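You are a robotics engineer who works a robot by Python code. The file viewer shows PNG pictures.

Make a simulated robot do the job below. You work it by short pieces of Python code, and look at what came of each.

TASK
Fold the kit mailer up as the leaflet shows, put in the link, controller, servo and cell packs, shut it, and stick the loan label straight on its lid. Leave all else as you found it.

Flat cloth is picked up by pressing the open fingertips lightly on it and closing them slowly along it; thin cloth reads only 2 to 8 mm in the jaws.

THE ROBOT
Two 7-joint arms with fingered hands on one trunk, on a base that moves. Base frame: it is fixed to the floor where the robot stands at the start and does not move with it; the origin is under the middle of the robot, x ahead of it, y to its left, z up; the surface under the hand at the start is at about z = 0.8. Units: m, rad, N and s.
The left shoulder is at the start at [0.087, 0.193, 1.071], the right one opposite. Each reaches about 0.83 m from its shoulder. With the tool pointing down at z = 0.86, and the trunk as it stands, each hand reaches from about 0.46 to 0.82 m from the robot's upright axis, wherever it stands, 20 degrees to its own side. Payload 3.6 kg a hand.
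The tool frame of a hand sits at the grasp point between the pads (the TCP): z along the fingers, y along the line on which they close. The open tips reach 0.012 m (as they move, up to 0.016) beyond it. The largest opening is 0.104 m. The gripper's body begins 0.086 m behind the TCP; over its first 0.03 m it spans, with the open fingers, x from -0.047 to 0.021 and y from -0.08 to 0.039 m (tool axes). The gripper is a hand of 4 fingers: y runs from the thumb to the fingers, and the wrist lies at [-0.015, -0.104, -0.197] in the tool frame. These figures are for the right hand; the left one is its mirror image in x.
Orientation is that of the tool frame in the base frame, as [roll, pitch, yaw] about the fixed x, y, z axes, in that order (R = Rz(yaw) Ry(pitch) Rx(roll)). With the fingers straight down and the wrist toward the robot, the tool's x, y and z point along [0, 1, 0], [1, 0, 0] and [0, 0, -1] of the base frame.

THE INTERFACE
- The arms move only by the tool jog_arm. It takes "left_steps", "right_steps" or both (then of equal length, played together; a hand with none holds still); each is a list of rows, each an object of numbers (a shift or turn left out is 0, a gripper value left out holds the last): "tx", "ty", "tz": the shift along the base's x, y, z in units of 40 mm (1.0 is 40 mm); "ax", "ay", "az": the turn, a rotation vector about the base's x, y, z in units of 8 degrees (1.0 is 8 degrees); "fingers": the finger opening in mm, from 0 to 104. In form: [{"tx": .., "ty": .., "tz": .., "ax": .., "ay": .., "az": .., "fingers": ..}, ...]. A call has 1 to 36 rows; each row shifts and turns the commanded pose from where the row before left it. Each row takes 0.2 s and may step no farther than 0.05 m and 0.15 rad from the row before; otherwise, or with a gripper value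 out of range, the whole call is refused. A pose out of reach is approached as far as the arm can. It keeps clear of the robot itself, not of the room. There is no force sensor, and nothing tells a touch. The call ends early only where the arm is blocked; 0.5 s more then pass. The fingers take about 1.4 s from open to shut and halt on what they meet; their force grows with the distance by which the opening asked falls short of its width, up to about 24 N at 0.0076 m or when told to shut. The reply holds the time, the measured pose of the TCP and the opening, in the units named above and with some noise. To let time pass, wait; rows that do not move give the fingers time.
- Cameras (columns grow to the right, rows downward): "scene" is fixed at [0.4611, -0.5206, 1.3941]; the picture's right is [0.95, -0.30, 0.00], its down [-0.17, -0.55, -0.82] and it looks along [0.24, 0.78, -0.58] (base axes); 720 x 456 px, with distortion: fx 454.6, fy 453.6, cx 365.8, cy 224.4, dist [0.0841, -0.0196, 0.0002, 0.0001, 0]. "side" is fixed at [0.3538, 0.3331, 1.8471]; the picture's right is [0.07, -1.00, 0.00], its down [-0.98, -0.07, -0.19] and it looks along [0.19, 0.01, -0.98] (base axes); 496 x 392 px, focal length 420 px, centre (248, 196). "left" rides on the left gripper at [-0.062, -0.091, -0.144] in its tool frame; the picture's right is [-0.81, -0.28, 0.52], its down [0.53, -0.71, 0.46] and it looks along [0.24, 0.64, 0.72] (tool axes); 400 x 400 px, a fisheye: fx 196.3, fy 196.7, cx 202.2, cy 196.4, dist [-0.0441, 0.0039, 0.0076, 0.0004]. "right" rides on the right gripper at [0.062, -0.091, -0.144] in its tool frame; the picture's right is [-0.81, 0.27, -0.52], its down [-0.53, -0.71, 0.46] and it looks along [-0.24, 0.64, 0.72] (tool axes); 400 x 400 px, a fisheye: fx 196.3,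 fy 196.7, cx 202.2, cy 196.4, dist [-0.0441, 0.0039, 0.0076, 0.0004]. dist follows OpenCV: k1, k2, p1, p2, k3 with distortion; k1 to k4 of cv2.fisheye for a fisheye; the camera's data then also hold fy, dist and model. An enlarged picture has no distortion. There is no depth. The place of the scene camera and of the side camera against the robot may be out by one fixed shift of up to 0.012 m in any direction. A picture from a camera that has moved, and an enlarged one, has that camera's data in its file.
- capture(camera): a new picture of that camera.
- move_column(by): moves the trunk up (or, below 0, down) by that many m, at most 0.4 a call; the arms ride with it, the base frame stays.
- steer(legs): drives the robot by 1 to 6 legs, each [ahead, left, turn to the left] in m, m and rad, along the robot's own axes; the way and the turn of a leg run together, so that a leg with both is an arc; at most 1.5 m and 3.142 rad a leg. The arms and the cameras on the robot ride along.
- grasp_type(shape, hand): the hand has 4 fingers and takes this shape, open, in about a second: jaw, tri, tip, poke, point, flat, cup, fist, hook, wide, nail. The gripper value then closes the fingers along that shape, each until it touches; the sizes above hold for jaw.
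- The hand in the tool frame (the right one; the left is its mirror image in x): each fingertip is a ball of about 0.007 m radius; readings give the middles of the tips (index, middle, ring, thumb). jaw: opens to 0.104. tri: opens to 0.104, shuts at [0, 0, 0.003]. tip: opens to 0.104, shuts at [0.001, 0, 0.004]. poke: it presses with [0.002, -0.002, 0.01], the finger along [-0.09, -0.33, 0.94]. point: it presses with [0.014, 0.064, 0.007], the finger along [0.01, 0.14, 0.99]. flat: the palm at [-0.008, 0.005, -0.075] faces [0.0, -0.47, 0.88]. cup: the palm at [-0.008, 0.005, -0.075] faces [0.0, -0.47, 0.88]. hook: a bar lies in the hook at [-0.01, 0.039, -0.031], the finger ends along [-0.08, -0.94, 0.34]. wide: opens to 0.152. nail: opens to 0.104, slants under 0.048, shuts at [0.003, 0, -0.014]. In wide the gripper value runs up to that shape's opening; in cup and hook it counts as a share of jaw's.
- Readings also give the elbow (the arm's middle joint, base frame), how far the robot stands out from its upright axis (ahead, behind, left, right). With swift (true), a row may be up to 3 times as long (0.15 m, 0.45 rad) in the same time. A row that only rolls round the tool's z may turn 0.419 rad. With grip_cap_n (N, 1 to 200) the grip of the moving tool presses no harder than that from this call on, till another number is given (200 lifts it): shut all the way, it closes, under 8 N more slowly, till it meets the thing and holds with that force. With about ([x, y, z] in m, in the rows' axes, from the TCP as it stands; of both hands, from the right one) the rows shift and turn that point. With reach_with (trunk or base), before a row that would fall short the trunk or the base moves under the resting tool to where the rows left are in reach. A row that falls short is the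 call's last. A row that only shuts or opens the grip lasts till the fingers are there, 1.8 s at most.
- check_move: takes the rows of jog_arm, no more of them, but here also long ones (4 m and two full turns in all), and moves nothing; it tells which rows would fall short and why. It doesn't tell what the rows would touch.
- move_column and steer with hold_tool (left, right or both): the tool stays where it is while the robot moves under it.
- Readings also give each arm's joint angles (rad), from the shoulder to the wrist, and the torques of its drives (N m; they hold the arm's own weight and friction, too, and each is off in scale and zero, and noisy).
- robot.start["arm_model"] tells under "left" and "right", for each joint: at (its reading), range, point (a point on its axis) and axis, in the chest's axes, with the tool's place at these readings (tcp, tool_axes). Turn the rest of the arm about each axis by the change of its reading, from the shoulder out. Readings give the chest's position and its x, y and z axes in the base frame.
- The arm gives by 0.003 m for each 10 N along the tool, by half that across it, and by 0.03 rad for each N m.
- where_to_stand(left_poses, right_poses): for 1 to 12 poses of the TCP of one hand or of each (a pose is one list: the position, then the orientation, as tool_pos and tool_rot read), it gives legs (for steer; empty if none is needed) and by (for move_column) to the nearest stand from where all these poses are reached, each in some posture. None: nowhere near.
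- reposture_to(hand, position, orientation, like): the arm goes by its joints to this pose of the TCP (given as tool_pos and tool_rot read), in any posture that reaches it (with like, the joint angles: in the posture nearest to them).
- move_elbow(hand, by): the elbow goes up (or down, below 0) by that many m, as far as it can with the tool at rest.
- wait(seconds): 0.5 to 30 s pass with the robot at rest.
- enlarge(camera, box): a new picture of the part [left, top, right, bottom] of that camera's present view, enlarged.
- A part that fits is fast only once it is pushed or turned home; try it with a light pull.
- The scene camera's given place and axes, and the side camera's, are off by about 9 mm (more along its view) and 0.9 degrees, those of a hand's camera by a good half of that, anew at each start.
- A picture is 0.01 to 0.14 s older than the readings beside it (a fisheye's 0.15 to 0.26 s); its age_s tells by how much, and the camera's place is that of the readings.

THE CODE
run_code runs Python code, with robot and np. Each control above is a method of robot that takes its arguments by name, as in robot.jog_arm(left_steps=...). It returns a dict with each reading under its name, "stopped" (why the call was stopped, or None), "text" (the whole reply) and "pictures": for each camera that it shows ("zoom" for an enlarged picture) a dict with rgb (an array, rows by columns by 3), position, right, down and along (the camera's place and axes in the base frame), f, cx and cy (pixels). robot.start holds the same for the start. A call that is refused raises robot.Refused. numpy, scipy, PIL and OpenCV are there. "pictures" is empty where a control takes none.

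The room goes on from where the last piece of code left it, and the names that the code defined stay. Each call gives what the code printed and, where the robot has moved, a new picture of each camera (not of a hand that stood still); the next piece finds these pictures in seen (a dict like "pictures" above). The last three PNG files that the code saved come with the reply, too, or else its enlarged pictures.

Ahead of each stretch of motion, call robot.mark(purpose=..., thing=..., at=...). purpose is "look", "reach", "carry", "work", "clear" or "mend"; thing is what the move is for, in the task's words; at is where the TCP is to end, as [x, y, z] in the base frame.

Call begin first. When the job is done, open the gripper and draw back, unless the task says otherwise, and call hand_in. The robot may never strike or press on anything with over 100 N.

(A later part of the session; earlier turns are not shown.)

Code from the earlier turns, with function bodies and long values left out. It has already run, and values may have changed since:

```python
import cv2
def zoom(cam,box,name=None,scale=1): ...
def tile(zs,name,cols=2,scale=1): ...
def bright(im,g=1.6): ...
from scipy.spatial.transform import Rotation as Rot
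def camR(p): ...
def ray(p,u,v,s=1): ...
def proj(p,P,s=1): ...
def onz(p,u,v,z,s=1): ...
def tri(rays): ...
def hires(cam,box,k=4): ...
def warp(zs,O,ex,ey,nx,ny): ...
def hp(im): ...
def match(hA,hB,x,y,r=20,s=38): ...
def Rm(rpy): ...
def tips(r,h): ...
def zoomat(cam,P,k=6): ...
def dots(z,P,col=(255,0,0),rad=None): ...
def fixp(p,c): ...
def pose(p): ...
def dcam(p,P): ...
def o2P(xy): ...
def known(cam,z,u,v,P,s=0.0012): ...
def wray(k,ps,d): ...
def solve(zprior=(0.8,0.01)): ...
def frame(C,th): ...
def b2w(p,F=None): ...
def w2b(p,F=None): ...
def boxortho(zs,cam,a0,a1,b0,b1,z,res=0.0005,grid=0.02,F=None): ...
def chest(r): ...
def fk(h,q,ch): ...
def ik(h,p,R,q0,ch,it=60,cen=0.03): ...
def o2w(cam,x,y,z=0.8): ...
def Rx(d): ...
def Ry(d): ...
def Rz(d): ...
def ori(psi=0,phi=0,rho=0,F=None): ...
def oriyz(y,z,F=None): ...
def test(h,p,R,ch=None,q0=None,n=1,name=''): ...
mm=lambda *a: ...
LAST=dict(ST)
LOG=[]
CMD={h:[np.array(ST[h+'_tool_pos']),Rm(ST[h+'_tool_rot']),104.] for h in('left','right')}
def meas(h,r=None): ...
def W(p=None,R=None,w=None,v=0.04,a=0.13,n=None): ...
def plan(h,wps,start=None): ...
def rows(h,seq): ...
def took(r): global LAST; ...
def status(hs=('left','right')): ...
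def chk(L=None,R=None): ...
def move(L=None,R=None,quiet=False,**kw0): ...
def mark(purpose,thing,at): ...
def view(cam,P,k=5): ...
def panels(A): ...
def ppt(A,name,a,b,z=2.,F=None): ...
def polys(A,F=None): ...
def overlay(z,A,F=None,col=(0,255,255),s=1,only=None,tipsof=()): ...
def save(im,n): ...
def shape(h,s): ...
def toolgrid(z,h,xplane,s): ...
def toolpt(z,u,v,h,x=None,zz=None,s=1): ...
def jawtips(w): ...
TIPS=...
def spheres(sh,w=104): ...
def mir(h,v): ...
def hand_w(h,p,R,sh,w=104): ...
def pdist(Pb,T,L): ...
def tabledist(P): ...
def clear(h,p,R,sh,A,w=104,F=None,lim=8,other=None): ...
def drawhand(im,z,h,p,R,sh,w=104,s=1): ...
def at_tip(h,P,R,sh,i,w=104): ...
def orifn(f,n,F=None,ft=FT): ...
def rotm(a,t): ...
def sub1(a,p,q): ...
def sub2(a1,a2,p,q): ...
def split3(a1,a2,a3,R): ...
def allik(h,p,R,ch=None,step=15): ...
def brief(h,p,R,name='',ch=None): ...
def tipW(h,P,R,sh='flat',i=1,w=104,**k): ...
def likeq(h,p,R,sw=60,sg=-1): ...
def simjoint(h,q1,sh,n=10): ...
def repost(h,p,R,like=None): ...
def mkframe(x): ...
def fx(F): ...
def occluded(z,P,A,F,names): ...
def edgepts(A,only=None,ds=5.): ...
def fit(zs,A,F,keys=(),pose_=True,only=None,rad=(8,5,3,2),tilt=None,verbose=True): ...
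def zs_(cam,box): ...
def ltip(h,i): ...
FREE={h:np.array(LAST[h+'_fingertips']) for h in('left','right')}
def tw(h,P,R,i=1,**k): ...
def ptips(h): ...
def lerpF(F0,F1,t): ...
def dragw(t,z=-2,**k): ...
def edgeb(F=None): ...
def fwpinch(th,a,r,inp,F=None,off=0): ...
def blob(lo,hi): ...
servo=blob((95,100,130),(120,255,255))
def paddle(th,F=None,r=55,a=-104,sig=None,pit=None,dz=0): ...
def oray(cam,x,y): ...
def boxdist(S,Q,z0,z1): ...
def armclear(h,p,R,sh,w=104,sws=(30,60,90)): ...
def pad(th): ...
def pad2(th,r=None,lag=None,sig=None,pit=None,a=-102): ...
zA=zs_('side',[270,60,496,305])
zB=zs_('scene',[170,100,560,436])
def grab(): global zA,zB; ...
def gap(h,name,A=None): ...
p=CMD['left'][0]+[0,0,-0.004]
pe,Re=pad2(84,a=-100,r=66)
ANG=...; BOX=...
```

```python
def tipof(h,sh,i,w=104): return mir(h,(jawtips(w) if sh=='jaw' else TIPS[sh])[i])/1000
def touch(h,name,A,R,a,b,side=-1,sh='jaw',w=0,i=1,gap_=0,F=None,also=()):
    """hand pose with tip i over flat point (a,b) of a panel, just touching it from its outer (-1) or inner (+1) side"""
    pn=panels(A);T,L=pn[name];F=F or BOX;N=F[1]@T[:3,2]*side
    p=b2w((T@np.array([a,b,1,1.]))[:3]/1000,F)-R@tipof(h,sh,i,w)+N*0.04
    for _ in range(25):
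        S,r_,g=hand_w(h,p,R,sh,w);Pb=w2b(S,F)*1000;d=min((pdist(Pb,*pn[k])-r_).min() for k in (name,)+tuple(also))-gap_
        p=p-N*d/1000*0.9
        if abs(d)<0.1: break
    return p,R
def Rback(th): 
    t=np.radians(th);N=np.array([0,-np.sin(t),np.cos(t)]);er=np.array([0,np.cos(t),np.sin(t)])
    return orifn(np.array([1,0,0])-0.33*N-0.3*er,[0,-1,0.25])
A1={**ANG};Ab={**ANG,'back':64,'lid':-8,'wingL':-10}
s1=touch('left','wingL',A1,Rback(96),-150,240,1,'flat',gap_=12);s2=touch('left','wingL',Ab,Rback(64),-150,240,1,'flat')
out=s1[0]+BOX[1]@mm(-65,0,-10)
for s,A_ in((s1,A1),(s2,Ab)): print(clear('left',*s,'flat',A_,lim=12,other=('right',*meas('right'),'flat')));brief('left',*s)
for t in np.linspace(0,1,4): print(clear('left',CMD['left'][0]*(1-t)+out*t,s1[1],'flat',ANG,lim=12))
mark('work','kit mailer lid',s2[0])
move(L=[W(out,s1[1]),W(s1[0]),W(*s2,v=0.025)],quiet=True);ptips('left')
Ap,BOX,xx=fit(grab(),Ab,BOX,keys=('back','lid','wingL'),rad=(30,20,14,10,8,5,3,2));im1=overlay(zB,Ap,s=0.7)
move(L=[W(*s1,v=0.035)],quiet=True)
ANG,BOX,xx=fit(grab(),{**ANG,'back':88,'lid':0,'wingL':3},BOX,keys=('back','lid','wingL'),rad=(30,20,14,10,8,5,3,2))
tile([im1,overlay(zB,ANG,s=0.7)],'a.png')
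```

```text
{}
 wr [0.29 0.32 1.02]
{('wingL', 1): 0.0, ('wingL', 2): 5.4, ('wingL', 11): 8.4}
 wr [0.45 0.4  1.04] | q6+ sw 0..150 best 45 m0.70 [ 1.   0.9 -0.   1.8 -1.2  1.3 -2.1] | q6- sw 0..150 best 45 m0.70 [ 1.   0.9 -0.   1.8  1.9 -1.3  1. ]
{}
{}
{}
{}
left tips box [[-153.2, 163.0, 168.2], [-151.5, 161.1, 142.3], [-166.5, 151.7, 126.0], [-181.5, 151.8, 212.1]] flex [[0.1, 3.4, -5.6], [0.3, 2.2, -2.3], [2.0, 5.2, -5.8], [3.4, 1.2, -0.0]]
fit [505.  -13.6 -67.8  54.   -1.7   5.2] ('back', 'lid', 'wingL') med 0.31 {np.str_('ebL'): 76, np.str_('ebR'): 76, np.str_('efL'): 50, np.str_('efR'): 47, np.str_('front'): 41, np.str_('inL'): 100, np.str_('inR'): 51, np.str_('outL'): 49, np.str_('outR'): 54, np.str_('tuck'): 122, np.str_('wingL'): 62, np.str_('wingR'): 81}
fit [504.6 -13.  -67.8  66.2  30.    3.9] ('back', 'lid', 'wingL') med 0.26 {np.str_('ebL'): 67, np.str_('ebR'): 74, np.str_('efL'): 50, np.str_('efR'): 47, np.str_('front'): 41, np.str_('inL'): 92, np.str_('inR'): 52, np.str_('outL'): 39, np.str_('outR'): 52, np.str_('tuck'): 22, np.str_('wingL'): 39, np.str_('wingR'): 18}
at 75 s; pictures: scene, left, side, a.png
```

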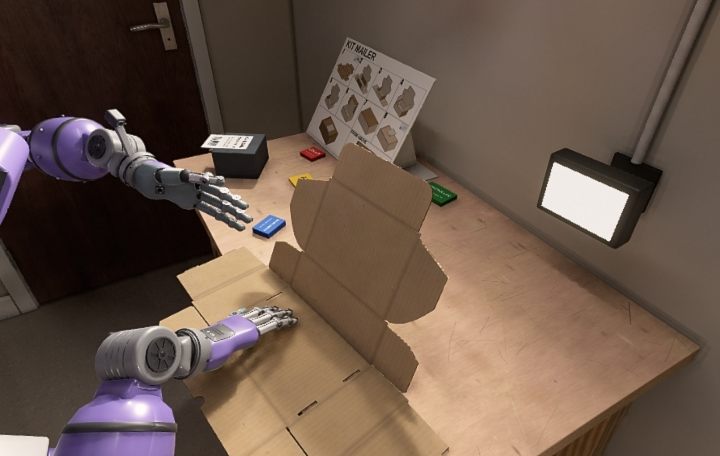

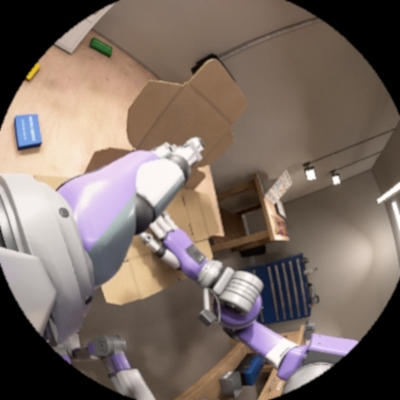

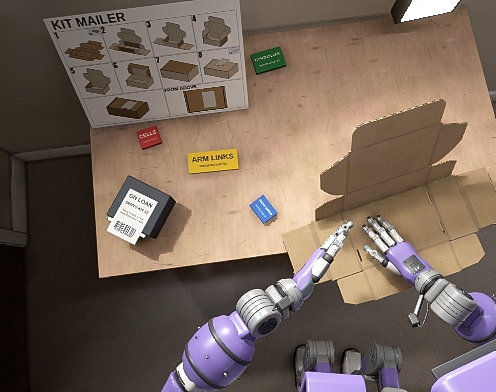

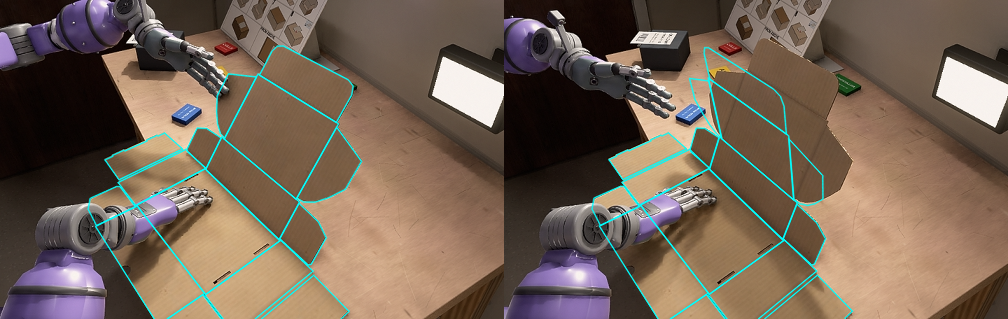

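```python
ANG,BOX,xx=fit([zA,zB],{**ANG,'back':66,'lid':-1,'wingL':7},BOX,keys=('back','lid','wingL'),rad=(14,10,8,5,3,2))
Rr6=ori(12,4)
d_=np.array(LAST['right_fingertips'][1])-FREE['right'][1];print(d_)
pu=[W(CMD['right'][0]+[0,0,0.02]),tw('right',b2w(mm(-88,62,9)),Rr6),tw('right',b2w(mm(-86,95,9)),Rr6,v=0.012)]
mark('mend','kit mailer',pu[-1]['p'])
outp=CMD['left'][0]+BOX[1]@mm(-85,25,0)
move(L=[W(outp)],R=pu,quiet=True);ptips('right')
ANG,BOX,xx=fit(grab(),ANG,mkframe(fx(BOX)+[0.017,0.005,-0.08]),keys=('back','lid','wingL'),rad=(20,14,10,8,5,3,2));print(edgeb(),(w2b(servo)*1000).round(0)[2])
save(overlay(zA,ANG,s=1),'a.png')
```

```text
fit [504.8 -13.2 -67.8  65.9  -2.    8. ] ('back', 'lid', 'wingL') med 0.21 {np.str_('ebL'): 73, np.str_('ebR'): 75, np.str_('efL'): 50, np.str_('efR'): 47, np.str_('front'): 41, np.str_('inL'): 92, np.str_('inR'): 52, np.str_('outL'): 39, np.str_('outR'): 53, np.str_('tuck'): 124, np.str_('wingL'): 83, np.str_('wingR'): 81}
[-0.0002  0.0032 -0.0037]
right tips box [[-105.0, 82.3, 19.6], [-85.3, 96.0, 10.8], [-62.1, 93.4, 17.2], [-124.5, 36.4, 37.9]] flex [[-0.6, 3.0, -6.3], [0.6, 1.2, 0.1], [-1.2, 5.9, -6.3], [-3.3, 1.0, 0.3]]
fit [517.1  19.6 -72.4  69.5  -1.8   8.2] ('back', 'lid', 'wingL') med 0.23 {np.str_('ebL'): 76, np.str_('ebR'): 76, np.str_('efL'): 38, np.str_('efR'): 52, np.str_('front'): 21, np.str_('inL'): 70, np.str_('inR'): 76, np.str_('outL'): 28, np.str_('outR'): 60, np.str_('tuck'): 125, np.str_('wingL'): 83, np.str_('wingR'): 77}
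[-18.7, -27.1, -35.7, -43.9, -48.1, -60.5] [-253.   79.   15.]
at 77 s; pictures: scene, right, left, side, a.png
```

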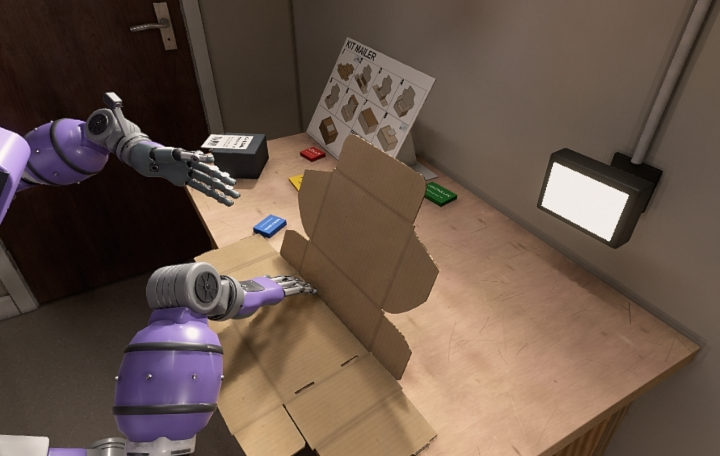

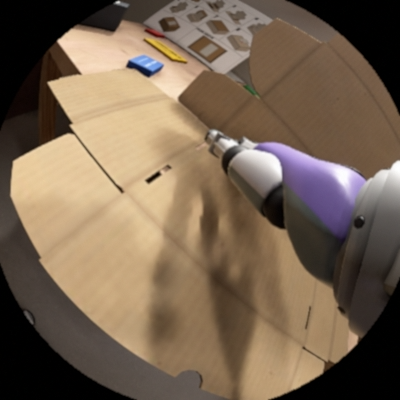

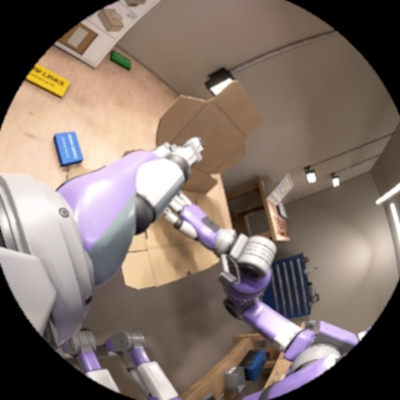

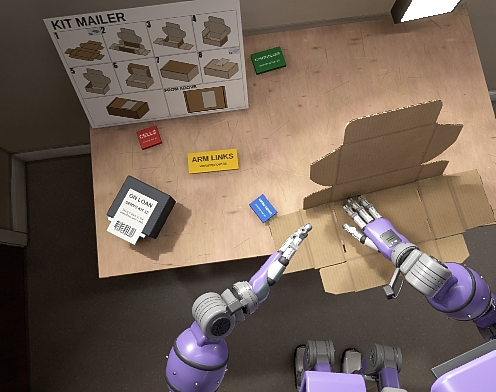

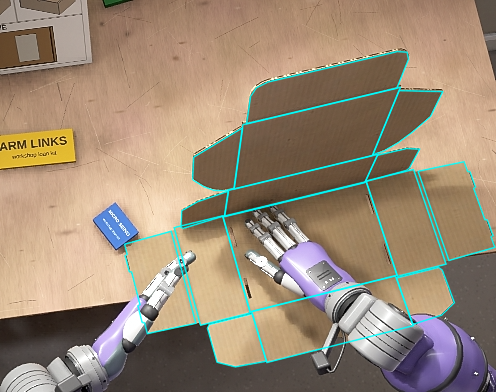

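```python
A2,F2,xx=fit([zA,zB],ANG,fx(BOX),keys=('back','lid','wingL','front','outR','outL'),tilt=0.0,rad=(8,5,3,2));ptips('right')
v=view('scene',b2w(mm(110,40,20)),4);save(overlay(v,A2,F2,s=1,tipsof=['right']),'a.png')
```

```text
fit [516.8  19.7 -72.4   0.3  69.1  -1.6   8.1   3.5   0.9   1.3] ('back', 'lid', 'wingL', 'front', 'outR', 'outL') med 0.2 {np.str_('ebL'): 76, np.str_('ebR'): 76, np.str_('efL'): 38, np.str_('efR'): 52, np.str_('front'): 20, np.str_('inL'): 71, np.str_('inR'): 74, np.str_('outL'): 31, np.str_('outR'): 60, np.str_('tuck'): 123, np.str_('wingL'): 83, np.str_('wingR'): 77}
right tips box [[-83.7, 51.9, 19.6], [-65.2, 67.1, 10.8], [-41.8, 66.4, 17.2], [-99.4, 4.6, 37.9]] flex [[-0.6, 3.0, -6.3], [0.6, 1.2, 0.1], [-1.2, 5.9, -6.3], [-3.3, 1.0, 0.3]]
at 77 s; pictures: a.png
```

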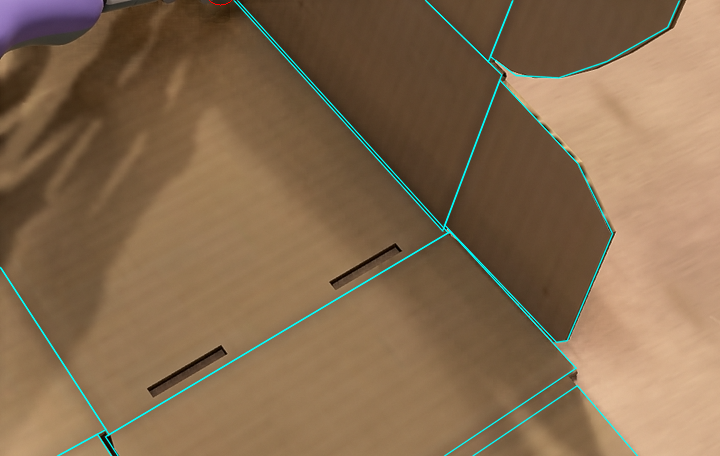

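```python
took(robot.wait(seconds=4))
ANG,BOX,xx=fit(grab(),ANG,BOX,keys=('back','lid','wingL','front'),rad=(14,8,5,3,2));save(overlay(zA,ANG,s=0.5),'a.png')
```

```text
fit [517.2  19.6 -72.4  69.6  -1.9   8.1   1.7] ('back', 'lid', 'wingL', 'front') med 0.25 {np.str_('ebL'): 76, np.str_('ebR'): 76, np.str_('efL'): 38, np.str_('efR'): 51, np.str_('front'): 21, np.str_('inL'): 69, np.str_('inR'): 76, np.str_('outL'): 29, np.str_('outR'): 59, np.str_('tuck'): 126, np.str_('wingL'): 83, np.str_('wingR'): 77}
at 81 s; pictures: scene, side, a.png
```

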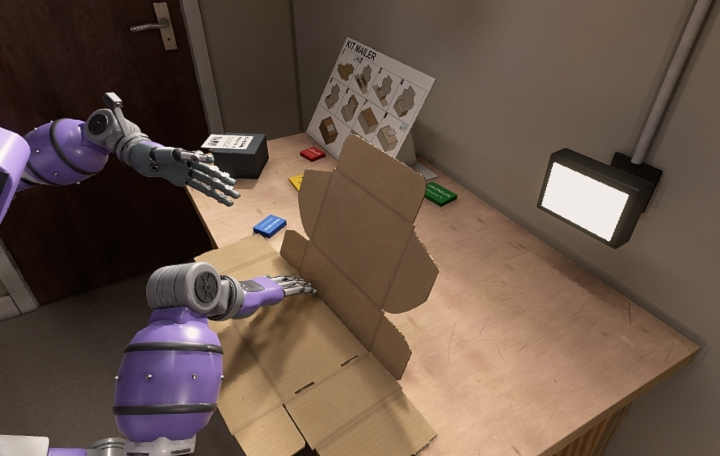

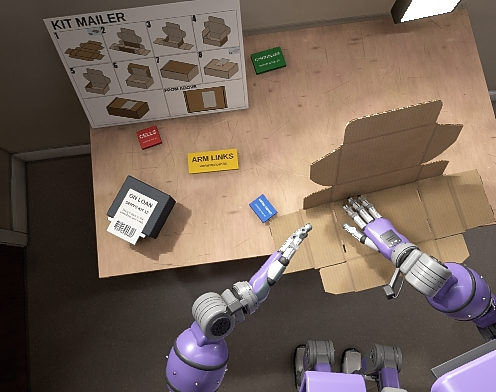

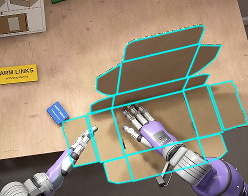

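```python
def padl(th): return pad2(th,a=-100,r=66,lag=np.interp(th,[60,130],[28,30]),sig=np.interp(th,[60,90],[-3,-8]))
Rr5=ori(15,3)
pin5=[tw('right',b2w(mm(-62,55,20)),Rr5),tw('right',b2w(mm(-55,28,18)),Rr5),tw('right',b2w(mm(-55,28,-6)),Rr5,v=0.012)]
pe,Re=padl(64);po=pe+BOX[1]@mm(-118,0,25)
for t in np.linspace(0,1,5):
    R_=Rot.from_rotvec(Rot.from_matrix(Re@CMD['left'][1].T).as_rotvec()*t).as_matrix()@CMD['left'][1];print(clear('left',CMD['left'][0]*(1-t)+po*t,R_,'flat',ANG,lim=10))
for t in(0.3,0.6,1): print(clear('left',po*(1-t)+pe*t,Re,'flat',ANG,lim=2))
mark('mend','kit mailer back wall',padl(110)[0])
move(L=[W(po,Re),W(pe)]+[W(*padl(t)) for t in(75,85,94,102,108)],R=pin5,quiet=True)
Ap,BOX,xx=fit(grab(),{**ANG,'back':98},BOX,keys=('back','lid','wingL'),rad=(30,20,14,10,8,5,3,2));im1=overlay(zB,Ap,s=0.6)
move(L=[W(*padl(t)) for t in(98,88)],quiet=True)
ANG,BOX,xx=fit(grab(),{**Ap,'back':88},BOX,keys=('back','lid','wingL'),rad=(30,20,14,10,8,5,3,2));gap('left','back')
tile([im1,overlay(zB,ANG,s=0.6)],'a.png')
```

```text
{}
{}
{}
{}
{}
{}
{}
{}
fit [517.6  20.6 -72.3 101.1  -2.9   8.5] ('back', 'lid', 'wingL') med 0.29 {np.str_('ebL'): 30, np.str_('ebR'): 76, np.str_('efL'): 38, np.str_('efR'): 59, np.str_('front'): 40, np.str_('inL'): 79, np.str_('inR'): 76, np.str_('outL'): 18, np.str_('outR'): 53, np.str_('tuck'): 113, np.str_('wingL'): 52, np.str_('wingR'): 82}
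fit [517.4  20.2 -72.4  81.9  -1.7   8.5] ('back', 'lid', 'wingL') med 0.31 {np.str_('ebL'): 64, np.str_('ebR'): 76, np.str_('efL'): 38, np.str_('efR'): 59, np.str_('front'): 40, np.str_('inL'): 94, np.str_('inR'): 76, np.str_('outL'): 26, np.str_('outR'): 59, np.str_('tuck'): 124, np.str_('wingL'): 70, np.str_('wingR'): 76}
left tips in back [[-88.1, 178.2, -22.8], [-86.6, 153.3, -15.1], [-103.0, 138.1, -6.9], [-118.1, 222.1, -26.4]]
at 86 s; pictures: scene, right, left, side, a.png
```

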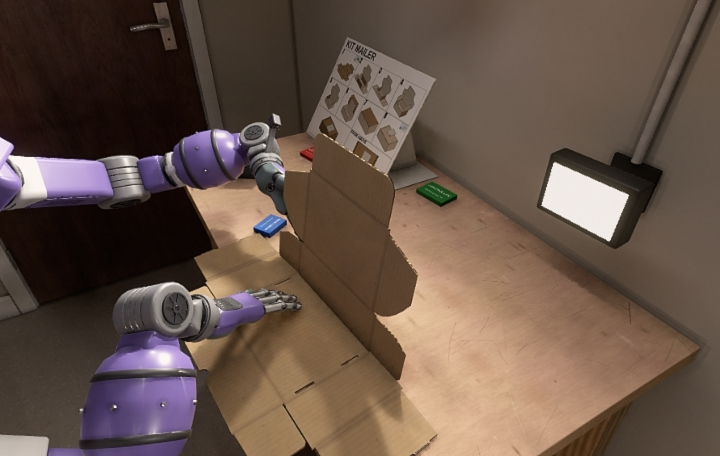

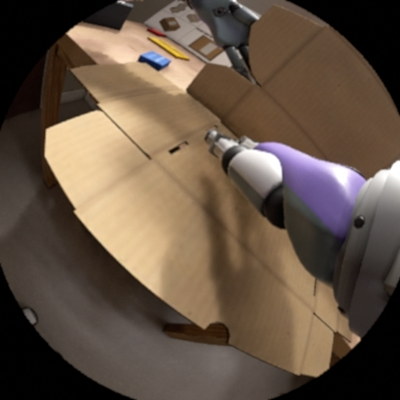

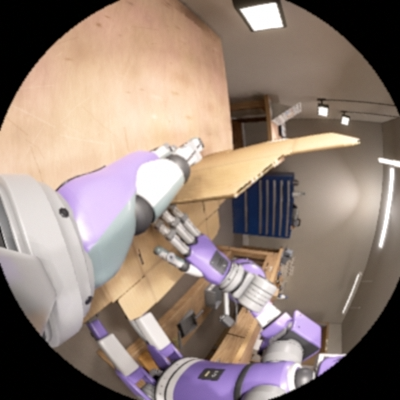

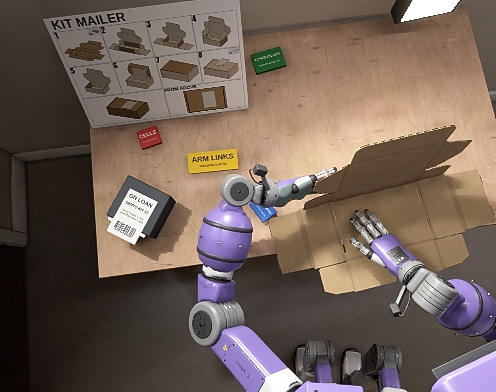

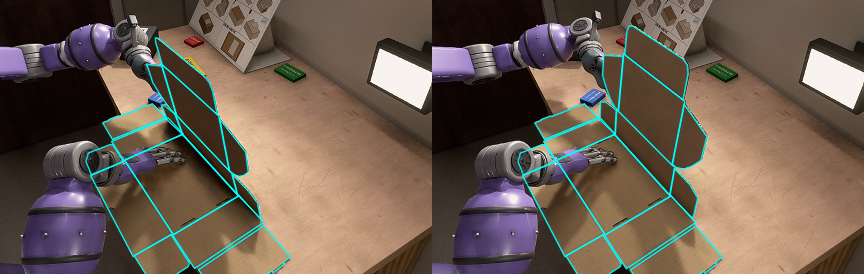

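```python
move(L=[W(*padl(t)) for t in(98,108,117,125,132,138)],quiet=True)
Ap,BOX,xx=fit(grab(),{**ANG,'back':127,'lid':0},BOX,keys=('back','lid','wingL'),rad=(30,20,14,10,8,5,3,2));save(overlay(zB,Ap,s=0.6),'a.png')
```

```text
fit [517.   19.2 -72.1 131.5   0.    7.8] ('back', 'lid', 'wingL') med 0.25 {np.str_('ebL'): 27, np.str_('ebR'): 75, np.str_('efL'): 39, np.str_('efR'): 35, np.str_('front'): 39, np.str_('inL'): 43, np.str_('inR'): 76, np.str_('outL'): 39, np.str_('outR'): 46, np.str_('tuck'): 128, np.str_('wingL'): 60, np.str_('wingR'): 84}
at 89 s; pictures: scene, left, side, a.png
```

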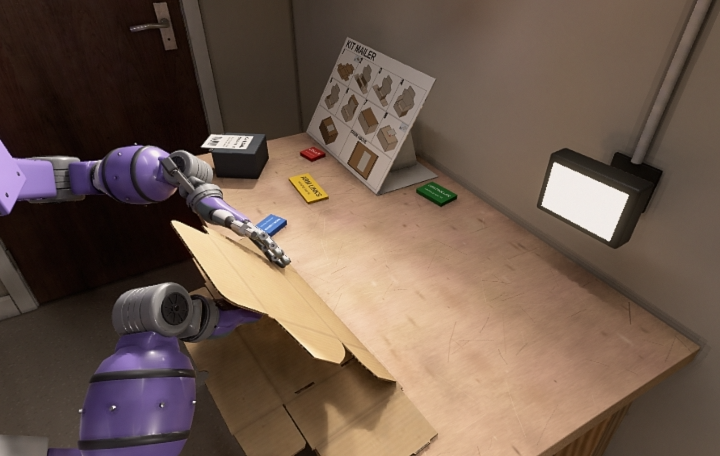

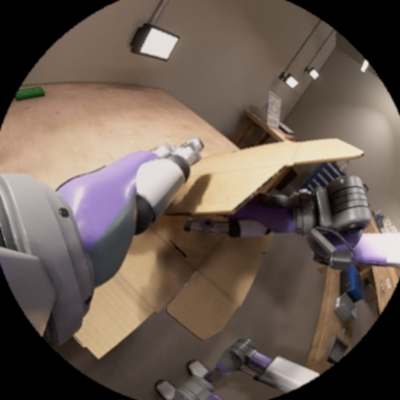

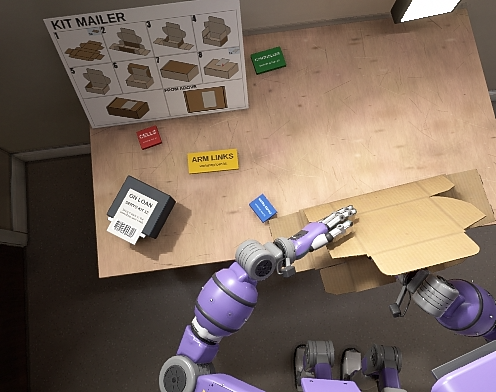

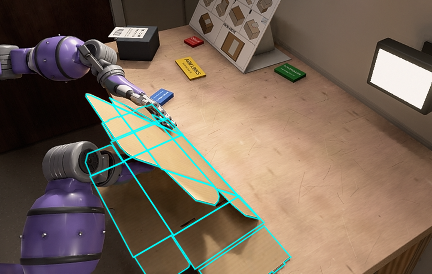

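```python
pe,Re=padl(84);mark('clear','kit mailer back wall',pe+BOX[1]@mm(-125,0,30))
move(L=[W(*padl(t)) for t in(126,112,98,84)]+[W(pe+BOX[1]@mm(-125,0,30))],quiet=True)
ANG,BOX,xx=fit(grab(),{**Ap,'back':89,'lid':-1},BOX,keys=('back','lid','wingL','ebL','ebR','front'),rad=(30,20,14,10,8,5,3,2));save(overlay(zB,ANG,s=0.6),'a.png')
def search(h,f,cands,A,sh,w,other=None,ignore=(),n=3,sg=-1,cap=12):
    out=[]
    for c in cands:
        p,R=f(*c);cl={k:v for k,v in clear(h,p,R,sh,A,w=w,lim=cap,other=other).items() if k[0] not in ignore}
        s=[x[1] for x in allik(h,p,R) if x[2][5]*sg>0 and 15<=x[0]<=90 and abs(x[2][5])>0.35]
        m=max(s) if s else -1;cm=min(list(cl.values())+[cap])
        out.append((min(cm,cap)/cap*0.5+min(m,0.5),c,round(m,2),cm,cl))
    out.sort(key=lambda t:-t[0])
    for o in out[:n]: print(o[1:])
    return out[0][1]
import itertools
def pinL(psi,phi,rho,a=-5,b=12,w=36):
    R=ori(psi,phi,rho);T=mir('left',jawtips(w))/1000@R.T;p=b2w(mm(a,b,0))-R@tipof('left','jaw',1,w)*[1,1,0];p[2]=0.8115-T[:,2].min();return p,R
search('left',pinL,itertools.product((-90,-80,-70),(0,),(0,8,-8),(-20,),(12,22,30)),{**ANG,'front':135},'jaw',36,ignore=('base','table'),n=5)
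```

```text
fit [516.5  19.7 -72.1  87.9   1.1  12.3   4.4  -0.2   1.9] ('back', 'lid', 'wingL', 'ebL', 'ebR', 'front') med 0.28 {np.str_('ebL'): 68, np.str_('ebR'): 76, np.str_('efL'): 38, np.str_('efR'): 59, np.str_('front'): 39, np.str_('inL'): 96, np.str_('inR'): 76, np.str_('outL'): 21, np.str_('outR'): 56, np.str_('tuck'): 122, np.str_('wingL'): 69, np.str_('wingR'): 83}
((-90, 0, 8, -20, 30), np.float64(0.61), 12, {})
((-80, 0, 0, -20, 30), np.float64(0.63), 11.1, {('wingL', 21): 11.1})
((-90, 0, 8, -20, 22), np.float64(0.57), 8.4, {('front', 10): 8.4, ('front', 13): 11.0})
((-80, 0, 8, -20, 30), np.float64(0.53), 7.7, {('front', 13): 7.7})
((-80, 0, 0, -20, 22), np.float64(0.6), 6.3, {('front', 13): 6.3})
at 92 s; pictures: scene, left, side, a.png
```

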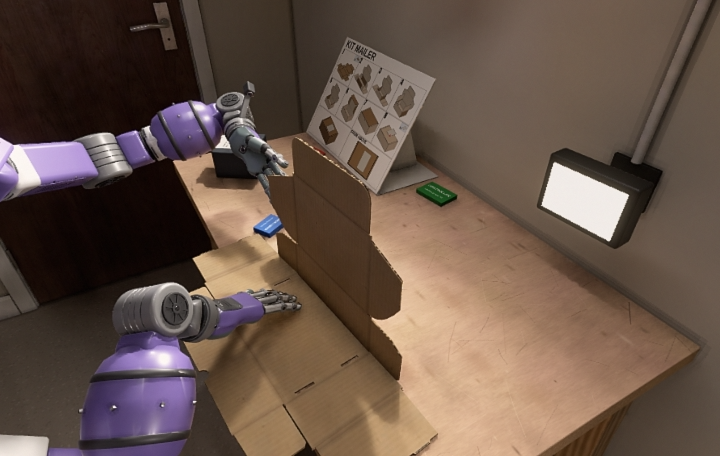

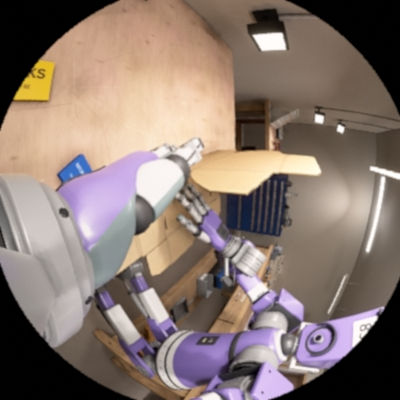

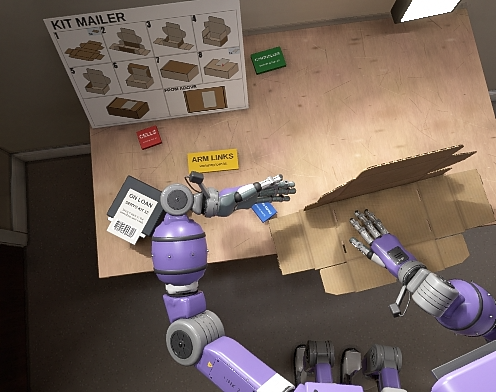

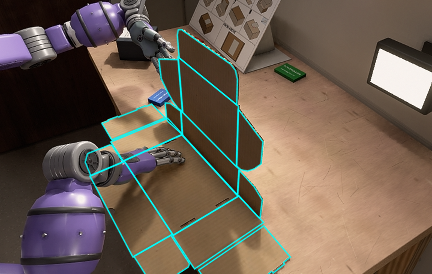

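```python
PL=pinL(-80,0,0,-25,25,36)
def fbeak(th,psi,phi,rho=0,a=35,r=62,**k): return touch('right','front',{**ANG,'front':th},ori(psi,phi,rho),a,-76.5-r,-1,'jaw',0,1,**k)
for th in(0,30,60,95,132):
    print(th);search('right',lambda *c:fbeak(th,*c),itertools.product((25,45),(30,45,60,75,88),(0,)),{**ANG,'front':th},'jaw',0,other=('left',*PL,'jaw',36),ignore=('front',),n=4)
```

```text
0
((45, 60, 0), np.float64(0.61), 12, {})
((45, 75, 0), np.float64(0.51), 12, {})
((45, 45, 0), np.float64(0.5), 12, {})
((25, 75, 0), np.float64(0.45), 12, {})
30
((45, 75, 0), np.float64(0.54), 12, {})
((45, 88, 0), np.float64(0.46), 12, {})
((25, 75, 0), np.float64(0.41), 12, {})
((45, 60, 0), np.float64(0.38), 12, {})
60
((45, 75, 0), np.float64(0.48), 12, {})
((45, 88, 0), np.float64(0.47), 12, {})
((25, 88, 0), np.float64(0.4), 12, {})
((25, 75, 0), np.float64(0.32), 12, {})
95
((45, 75, 0), np.float64(0.51), 12, {})
((45, 88, 0), np.float64(0.46), 12, {})
((25, 88, 0), np.float64(0.41), 12, {})
((25, 75, 0), np.float64(0.34), 12, {})
132
((45, 75, 0), np.float64(0.6), 12, {})
((45, 60, 0), np.float64(0.49), 12, {})
((25, 75, 0), np.float64(0.47), 12, {})
((45, 45, 0), np.float64(0.37), 12, {})
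at 92 s; pictures: none, as the robot has not moved
```

```python
def fb(th,**k): return fbeak(th,45,np.interp(th,[0,70,132],[78,72,55]),**k)
for th in(0,20,45,70,100,132):
    p,R=fb(th);T=panels({'front':th})['front'][0];q=(w2b(p+jawtips(0)@R.T/1000)*1000-T[:3,3])@T[:3,:3]
    print(th,clear('right',p,R,'jaw',{**ANG,'front':th},w=0,lim=2),q[[1,3]].round(0).tolist());brief('right',p,R)
def pathclear(h,wps,sh,A,w=None,lim=8,other=None,ignore=(),start=None):
    worst={}
    for n,(p,R,w_) in enumerate(plan(h,wps,start)):
        for k,v in clear(h,p,R,sh,A,w=w_ if w is None else w,lim=lim,other=other).items():
            if k[0] not in ignore and v<worst.get(k[0],(99,))[0]: worst[k[0]]=(v,k[1:],n)
    print(h,'worst',worst)
p0,R0=fb(2,gap_=8)
# right: up, back over the front wall, then down and under
r1=[W(CMD['right'][0]+BOX[1]@mm(15,-20,30)),W(b2w(mm(75,-235,35)),ori(45,45))]
r2=[W(p0-R0[:,2]*0.06+[0,0,0.005],R0,w=0,n=4),W(p0,v=0.02)]
l1=[W(b2w(mm(-320,20,110)),ori(-80,15))]
l2=[W(PL[0]+BOX[1]@mm(-10,-5,30),PL[1],w=36),W(PL[0]+[0,0,0.004]),W(PL[0]-[0,0,0.002],v=0.004)]
pathclear('right',r1,'flat',ANG);pathclear('right',r2,'jaw',ANG,start=(r1[-1]['p'],r1[-1]['R'],104))
pathclear('left',l1,'flat',ANG);pathclear('left',l2,'jaw',ANG,start=(l1[-1]['p'],l1[-1]['R'],104),ignore=('base','table'))
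for w in r1[1:]+r2: brief('right',w['p'],w['R'] if w['R'] is not None else R0)
```

```text
0 {('front', 12): -0.0} [[35.0, -139.0, -43.0], [30.0, -149.0, -57.0]]
 wr [ 0.3  -0.25  0.69] | q6+ sw -15..135 best 45 m0.82 [ 0.3  0.5 -0.3  1.7 -0.4  1.   0.9] | q6- sw -15..135 best 15 m0.51 [ 0.3  0.1  0.1  1.7  2.2 -1.3 -1.9]
20 {('front', 12): 0.0} [[35.0, -138.0, -34.0], [31.0, -144.0, -50.0]]
 wr [ 0.29 -0.26  0.73] | q6+ sw -15..135 best 30 m0.65 [ 0.2  0.3 -0.   1.9 -0.8  1.1  1.2] | q6- sw -15..135 best 15 m0.50 [ 0.2  0.1  0.1  1.9  2.2 -1.2 -1.8]
45 {('front', 12): 0.0} [[35.0, -138.0, -24.0], [31.0, -137.0, -42.0]]
 wr [ 0.3  -0.26  0.78] | q6+ sw -15..150 best 15 m0.50 [ 0.3  0.1  0.1  2.  -1.1  1.1  1.5] | q6- sw -15..150 best 15 m0.50 [ 0.3  0.1  0.1  2.   2.1 -1.1 -1.6]
70 {('front', 2): 1.4, ('front', 12): 0.0} [[35.0, -138.0, -18.0], [31.0, -130.0, -33.0]]
 wr [ 0.32 -0.25  0.81] | q6+ sw -15..150 best 15 m0.44 [ 0.3  0.2  0.1  2.1 -1.1  1.1  1.7] | q6- sw -15..150 best 15 m0.44 [ 0.3  0.2  0.1  2.1  2.  -1.1 -1.5]
100 {('front', 2): 0.0} [[35.0, -138.0, -16.0], [33.0, -124.0, -27.0]]
 wr [ 0.35 -0.25  0.85] | q6+ sw -15..150 best 15 m0.39 [ 0.5  0.2  0.1  2.1 -1.4  1.   1.9] | q6- sw -15..150 best 15 m0.39 [ 0.5  0.2  0.1  2.1  1.8 -1.  -1.2]
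132 {('front', 2): 0.0} [[35.0, -139.0, -12.0], [34.0, -120.0, -16.0]]
 wr [ 0.38 -0.23  0.88] | q6+ sw -15..135 best 15 m0.44 [ 0.6  0.2 -0.   2.1 -1.6  1.   2.1] | q6- sw -15..135 best 15 m0.44 [ 0.6  0.2 -0.   2.1  1.5 -1.  -1. ]
right worst {}
right worst {'front': (7.1, (12,), 7)}
left worst {}
left worst {'wingL': (7.4, (12,), 2)}
 wr [ 0.23 -0.32  0.9 ] | q6+ sw 0..150 best 0 m0.06 [ 0.4 -0.2  0.7  2.5 -1.6  1.8  2.1] | q6- sw 0..150 best 0 m0.06 [ 0.4 -0.2  0.7  2.5  1.6 -1.8 -1. ]
 wr [ 0.27 -0.31  0.7 ] | q6+ sw -15..150 best 45 m0.75 [ 0.2  0.4  0.   1.8 -0.6  1.2  1.1] | q6- sw -15..150 best 30 m0.53 [ 0.2  0.2  0.2  1.8  2.3 -1.3 -1.9]
 wr [ 0.3  -0.25  0.69] | q6+ sw -15..135 best 45 m0.84 [ 0.3  0.5 -0.3  1.7 -0.5  1.   0.9] | q6- sw -15..135 best 15 m0.51 [ 0.3  0.1  0.1  1.7  2.2 -1.3 -1.9]
at 92 s; pictures: none, as the robot has not moved
```

```python
def fb(th,**k): return fbeak(th,45,np.interp(th,[0,70,132],[78,72,55]),a=20,**k)
p0,R0=fb(2,gap_=8)
r1=[W(CMD['right'][0]+BOX[1]@mm(15,-20,32)),W(b2w(mm(100,-225,35)),ori(50,55))]
r2=[W(p0-R0[:,2]*0.06+[0,0,0.005],R0,w=0,n=4),W(p0,v=0.02)]
l1=[W(b2w(mm(-320,-5,110)),ori(-80,15))]
mark('reach','kit mailer front wall',p0)
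move(L=l1,R=r1,quiet=True);shape('left','jaw');shape('right','jaw');SH={'left':'jaw','right':'jaw'}
ANG,BOX,xx=fit(grab(),ANG,BOX,keys=('back','front'));PL=pinL(-80,0,0,-25,25,36)
l2=[W(PL[0]+BOX[1]@mm(-15,-12,35),PL[1],w=36),W(PL[0]+[0,0,0.006]),W(PL[0]-[0,0,0.003],v=0.005)]
move(L=l2,R=r2);ptips('left');ptips('right');print(LAST['left_joint torques'])
v=view('right',p0,2.2);save(overlay(v,ANG,tipsof=['right']),'a.png')
```

```text
left jaw 0.0973 [[-6.2, 61.4, 0.8], [11.0, 63.1, 4.5], [28.1, 67.5, -2.7], [-10.5, -52.2, 3.7]] None
right jaw 0.0972 [[6.1, 61.2, 1.9], [-10.8, 61.4, 3.7], [-27.8, 66.5, -2.1], [9.8, -50.6, 3.5]] None
fit [513.5  15.8 -71.3  82.4  -0.1] ('back', 'front') med 0.25 {np.str_('ebL'): 71, np.str_('ebR'): 76, np.str_('efL'): 73, np.str_('efR'): 57, np.str_('front'): 43, np.str_('inL'): 96, np.str_('inR'): 73, np.str_('outL'): 37, np.str_('outR'): 60, np.str_('tuck'): 118, np.str_('wingL'): 76, np.str_('wingR'): 74}
STOPPED stopped in row 9 (right hand): the arm was blocked; the commanded pose is now the measured one time: 98.1
left_tool_pos: [0.5407, 0.0537, 0.8966]
left_tool_rot: [-2.246, 0.868, 1.837]
left_grip_width: 0.0301
left_shape: jaw
left_fingertips: [[-0.006, 0.0167, 0.0018], [0.0109, 0.0207, 0.0013], [0.0279, 0.0254, 0.0001], [-0.0014, -0.0103, -0.0011]]
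left_joint angles: [1.557, 0.541, -0.667, 1.368, 1.71, -1.506, 0.738]
left_joint torques: [10.92, 1.25, 7.63, 3.08, 0.46, 0.56, -0.11]
left_elbow:
left box [-27.1  37.9  96.6] err(box) [0. 0. 0.] rot err [0. 0. 0.] w 0.0301 q [ 1.56  0.54 -0.67  1.37  1.71 -1.51  0.74]
right box [-74.8 -64.3 -70.8] err(box) [0. 0. 0.] rot err [0. 0. 0.] w 0.0444 q [ 0.52  0.38 -0.72  2.12 -0.04 -0.49  0.49]
t 98.1 stopped stopped in row 9 (right hand): the arm was blocked; the commanded pose is now the measured one
left tips box [[-11.9, 46.0, 92.0], [-20.5, 49.4, 77.3], [-29.0, 53.8, 62.5], [-33.2, 32.7, 103.3]] flex [[6.3, -75.8, 21.3], [-0.1, -82.3, 17.8], [-3.5, -66.0, 17.1], [42.1, -65.3, 46.2]]
right tips box [[-84.2, -51.7, -63.1], [-66.4, -55.4, -73.7], [-49.9, -55.1, -73.9], [-69.9, -102.8, -103.8]] flex [[-5.9, -76.8, 23.8], [-0.2, -98.8, 20.6], [4.8, -89.1, 15.7], [-43.1, -105.9, 49.8]]
[10.92, 1.25, 7.63, 3.08, 0.46, 0.56, -0.11]
at 98 s; pictures: scene, right, left, side, a.png
```

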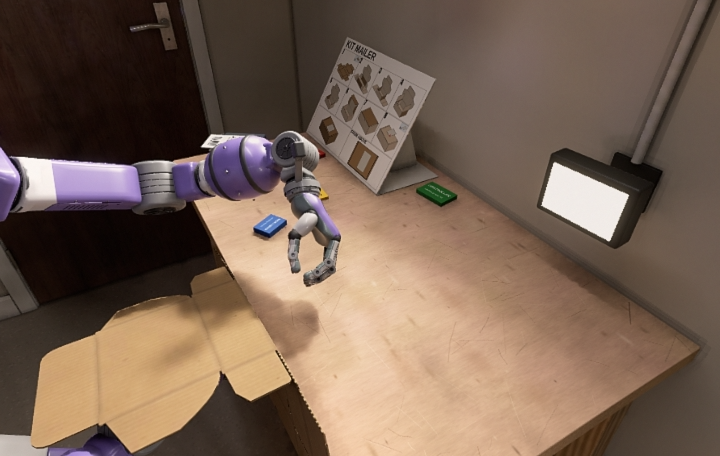

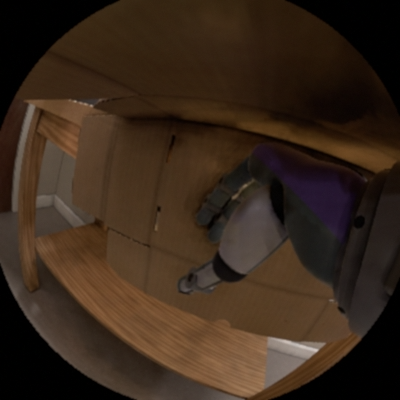

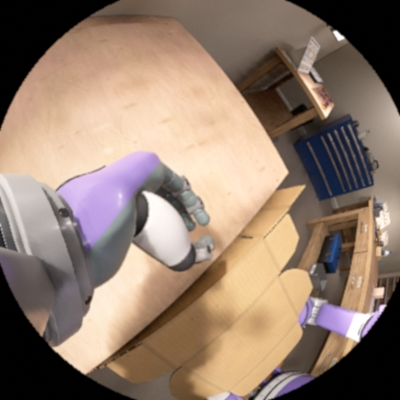

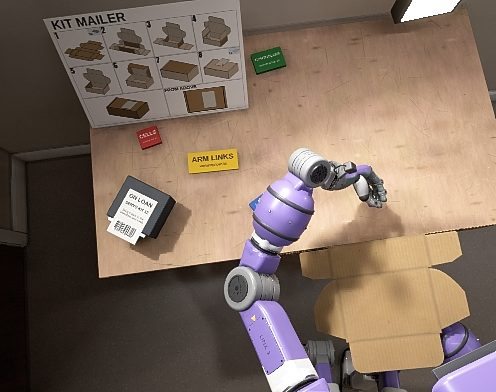

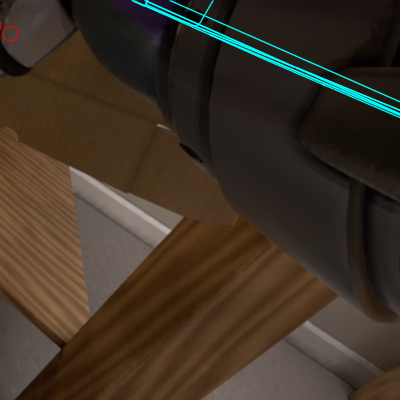

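```python
for l in LOG[-4:]:
    t=l['text'];print(l['time'],l['stopped'],l['left_tool_pos'],l['left_tool_rot'],l['right_tool_pos'],l['right_tool_rot'],t[:t.find('time:')][:300],[s for s in t.split('\n') if 'short' in s or 'row' in s])
print(LAST['right_joint torques'],LAST['right_fingertips'],LAST['chest position'],LAST['robot x, y, heading'],LAST['right_elbow'])
zA=zs_('side',[270,190,496,392]);zB=zs_('scene',[10,230,370,456])
capR=fixp(robot.capture(camera='right')['pictures']['right'],'right');capL=fixp(robot.capture(camera='left')['pictures']['left'],'left')
tile([cv2.resize(zA['rgb'],None,fx=1.4,fy=1.4),zB],'a.png')
tile([bright(capR['rgb'],1.9),bright(capL['rgb'],1.2)],'b.png',2,1.9)
```

```text
94.0 None [0.4631, 0.2976, 0.9586] [-2.386, 1.112, 1.703] [0.4025, -0.0231, 0.8091] [2.894, -0.054, 2.273]  ['right hand out of reach, approached as far as the arm can: row 5 (row 5: joint 4 at its end (1 is at the shoulder); short by 0.021 m and 0.122 rad)']
94.9 None [0.4636, 0.2972, 0.9591] [-2.386, 1.112, 1.703] [0.4025, -0.023, 0.8091] [2.894, -0.054, 2.273]  []
95.8 None [0.4636, 0.2973, 0.9592] [-2.386, 1.112, 1.703] [0.4024, -0.023, 0.8091] [2.895, -0.053, 2.274]  []
98.1 stopped in row 9 (right hand): the arm was blocked; the commanded pose is now the measured one [0.5407, 0.0537, 0.8966] [-2.246, 0.868, 1.837] [0.4286, 0.0661, 0.7292] [2.465, -0.207, 2.215]  ['stopped in row 9 (right hand): the arm was blocked; the commanded pose is now the measured one']
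[5.49, -0.46, 3.82, 5.93, -0.47, 1.3, 0.05] [[0.0064, 0.0157, 0.0043], [-0.0112, 0.0042, 0.0041], [-0.0266, 0.0023, -0.0013], [0.0004, -0.0509, 0.0025]] [0.0701, 0.0, 1.0825] [-0.0001, 0.0022, 0.003] [0.0885, -0.2898, 0.7756]
at 99 s; pictures: a.png, b.png
```

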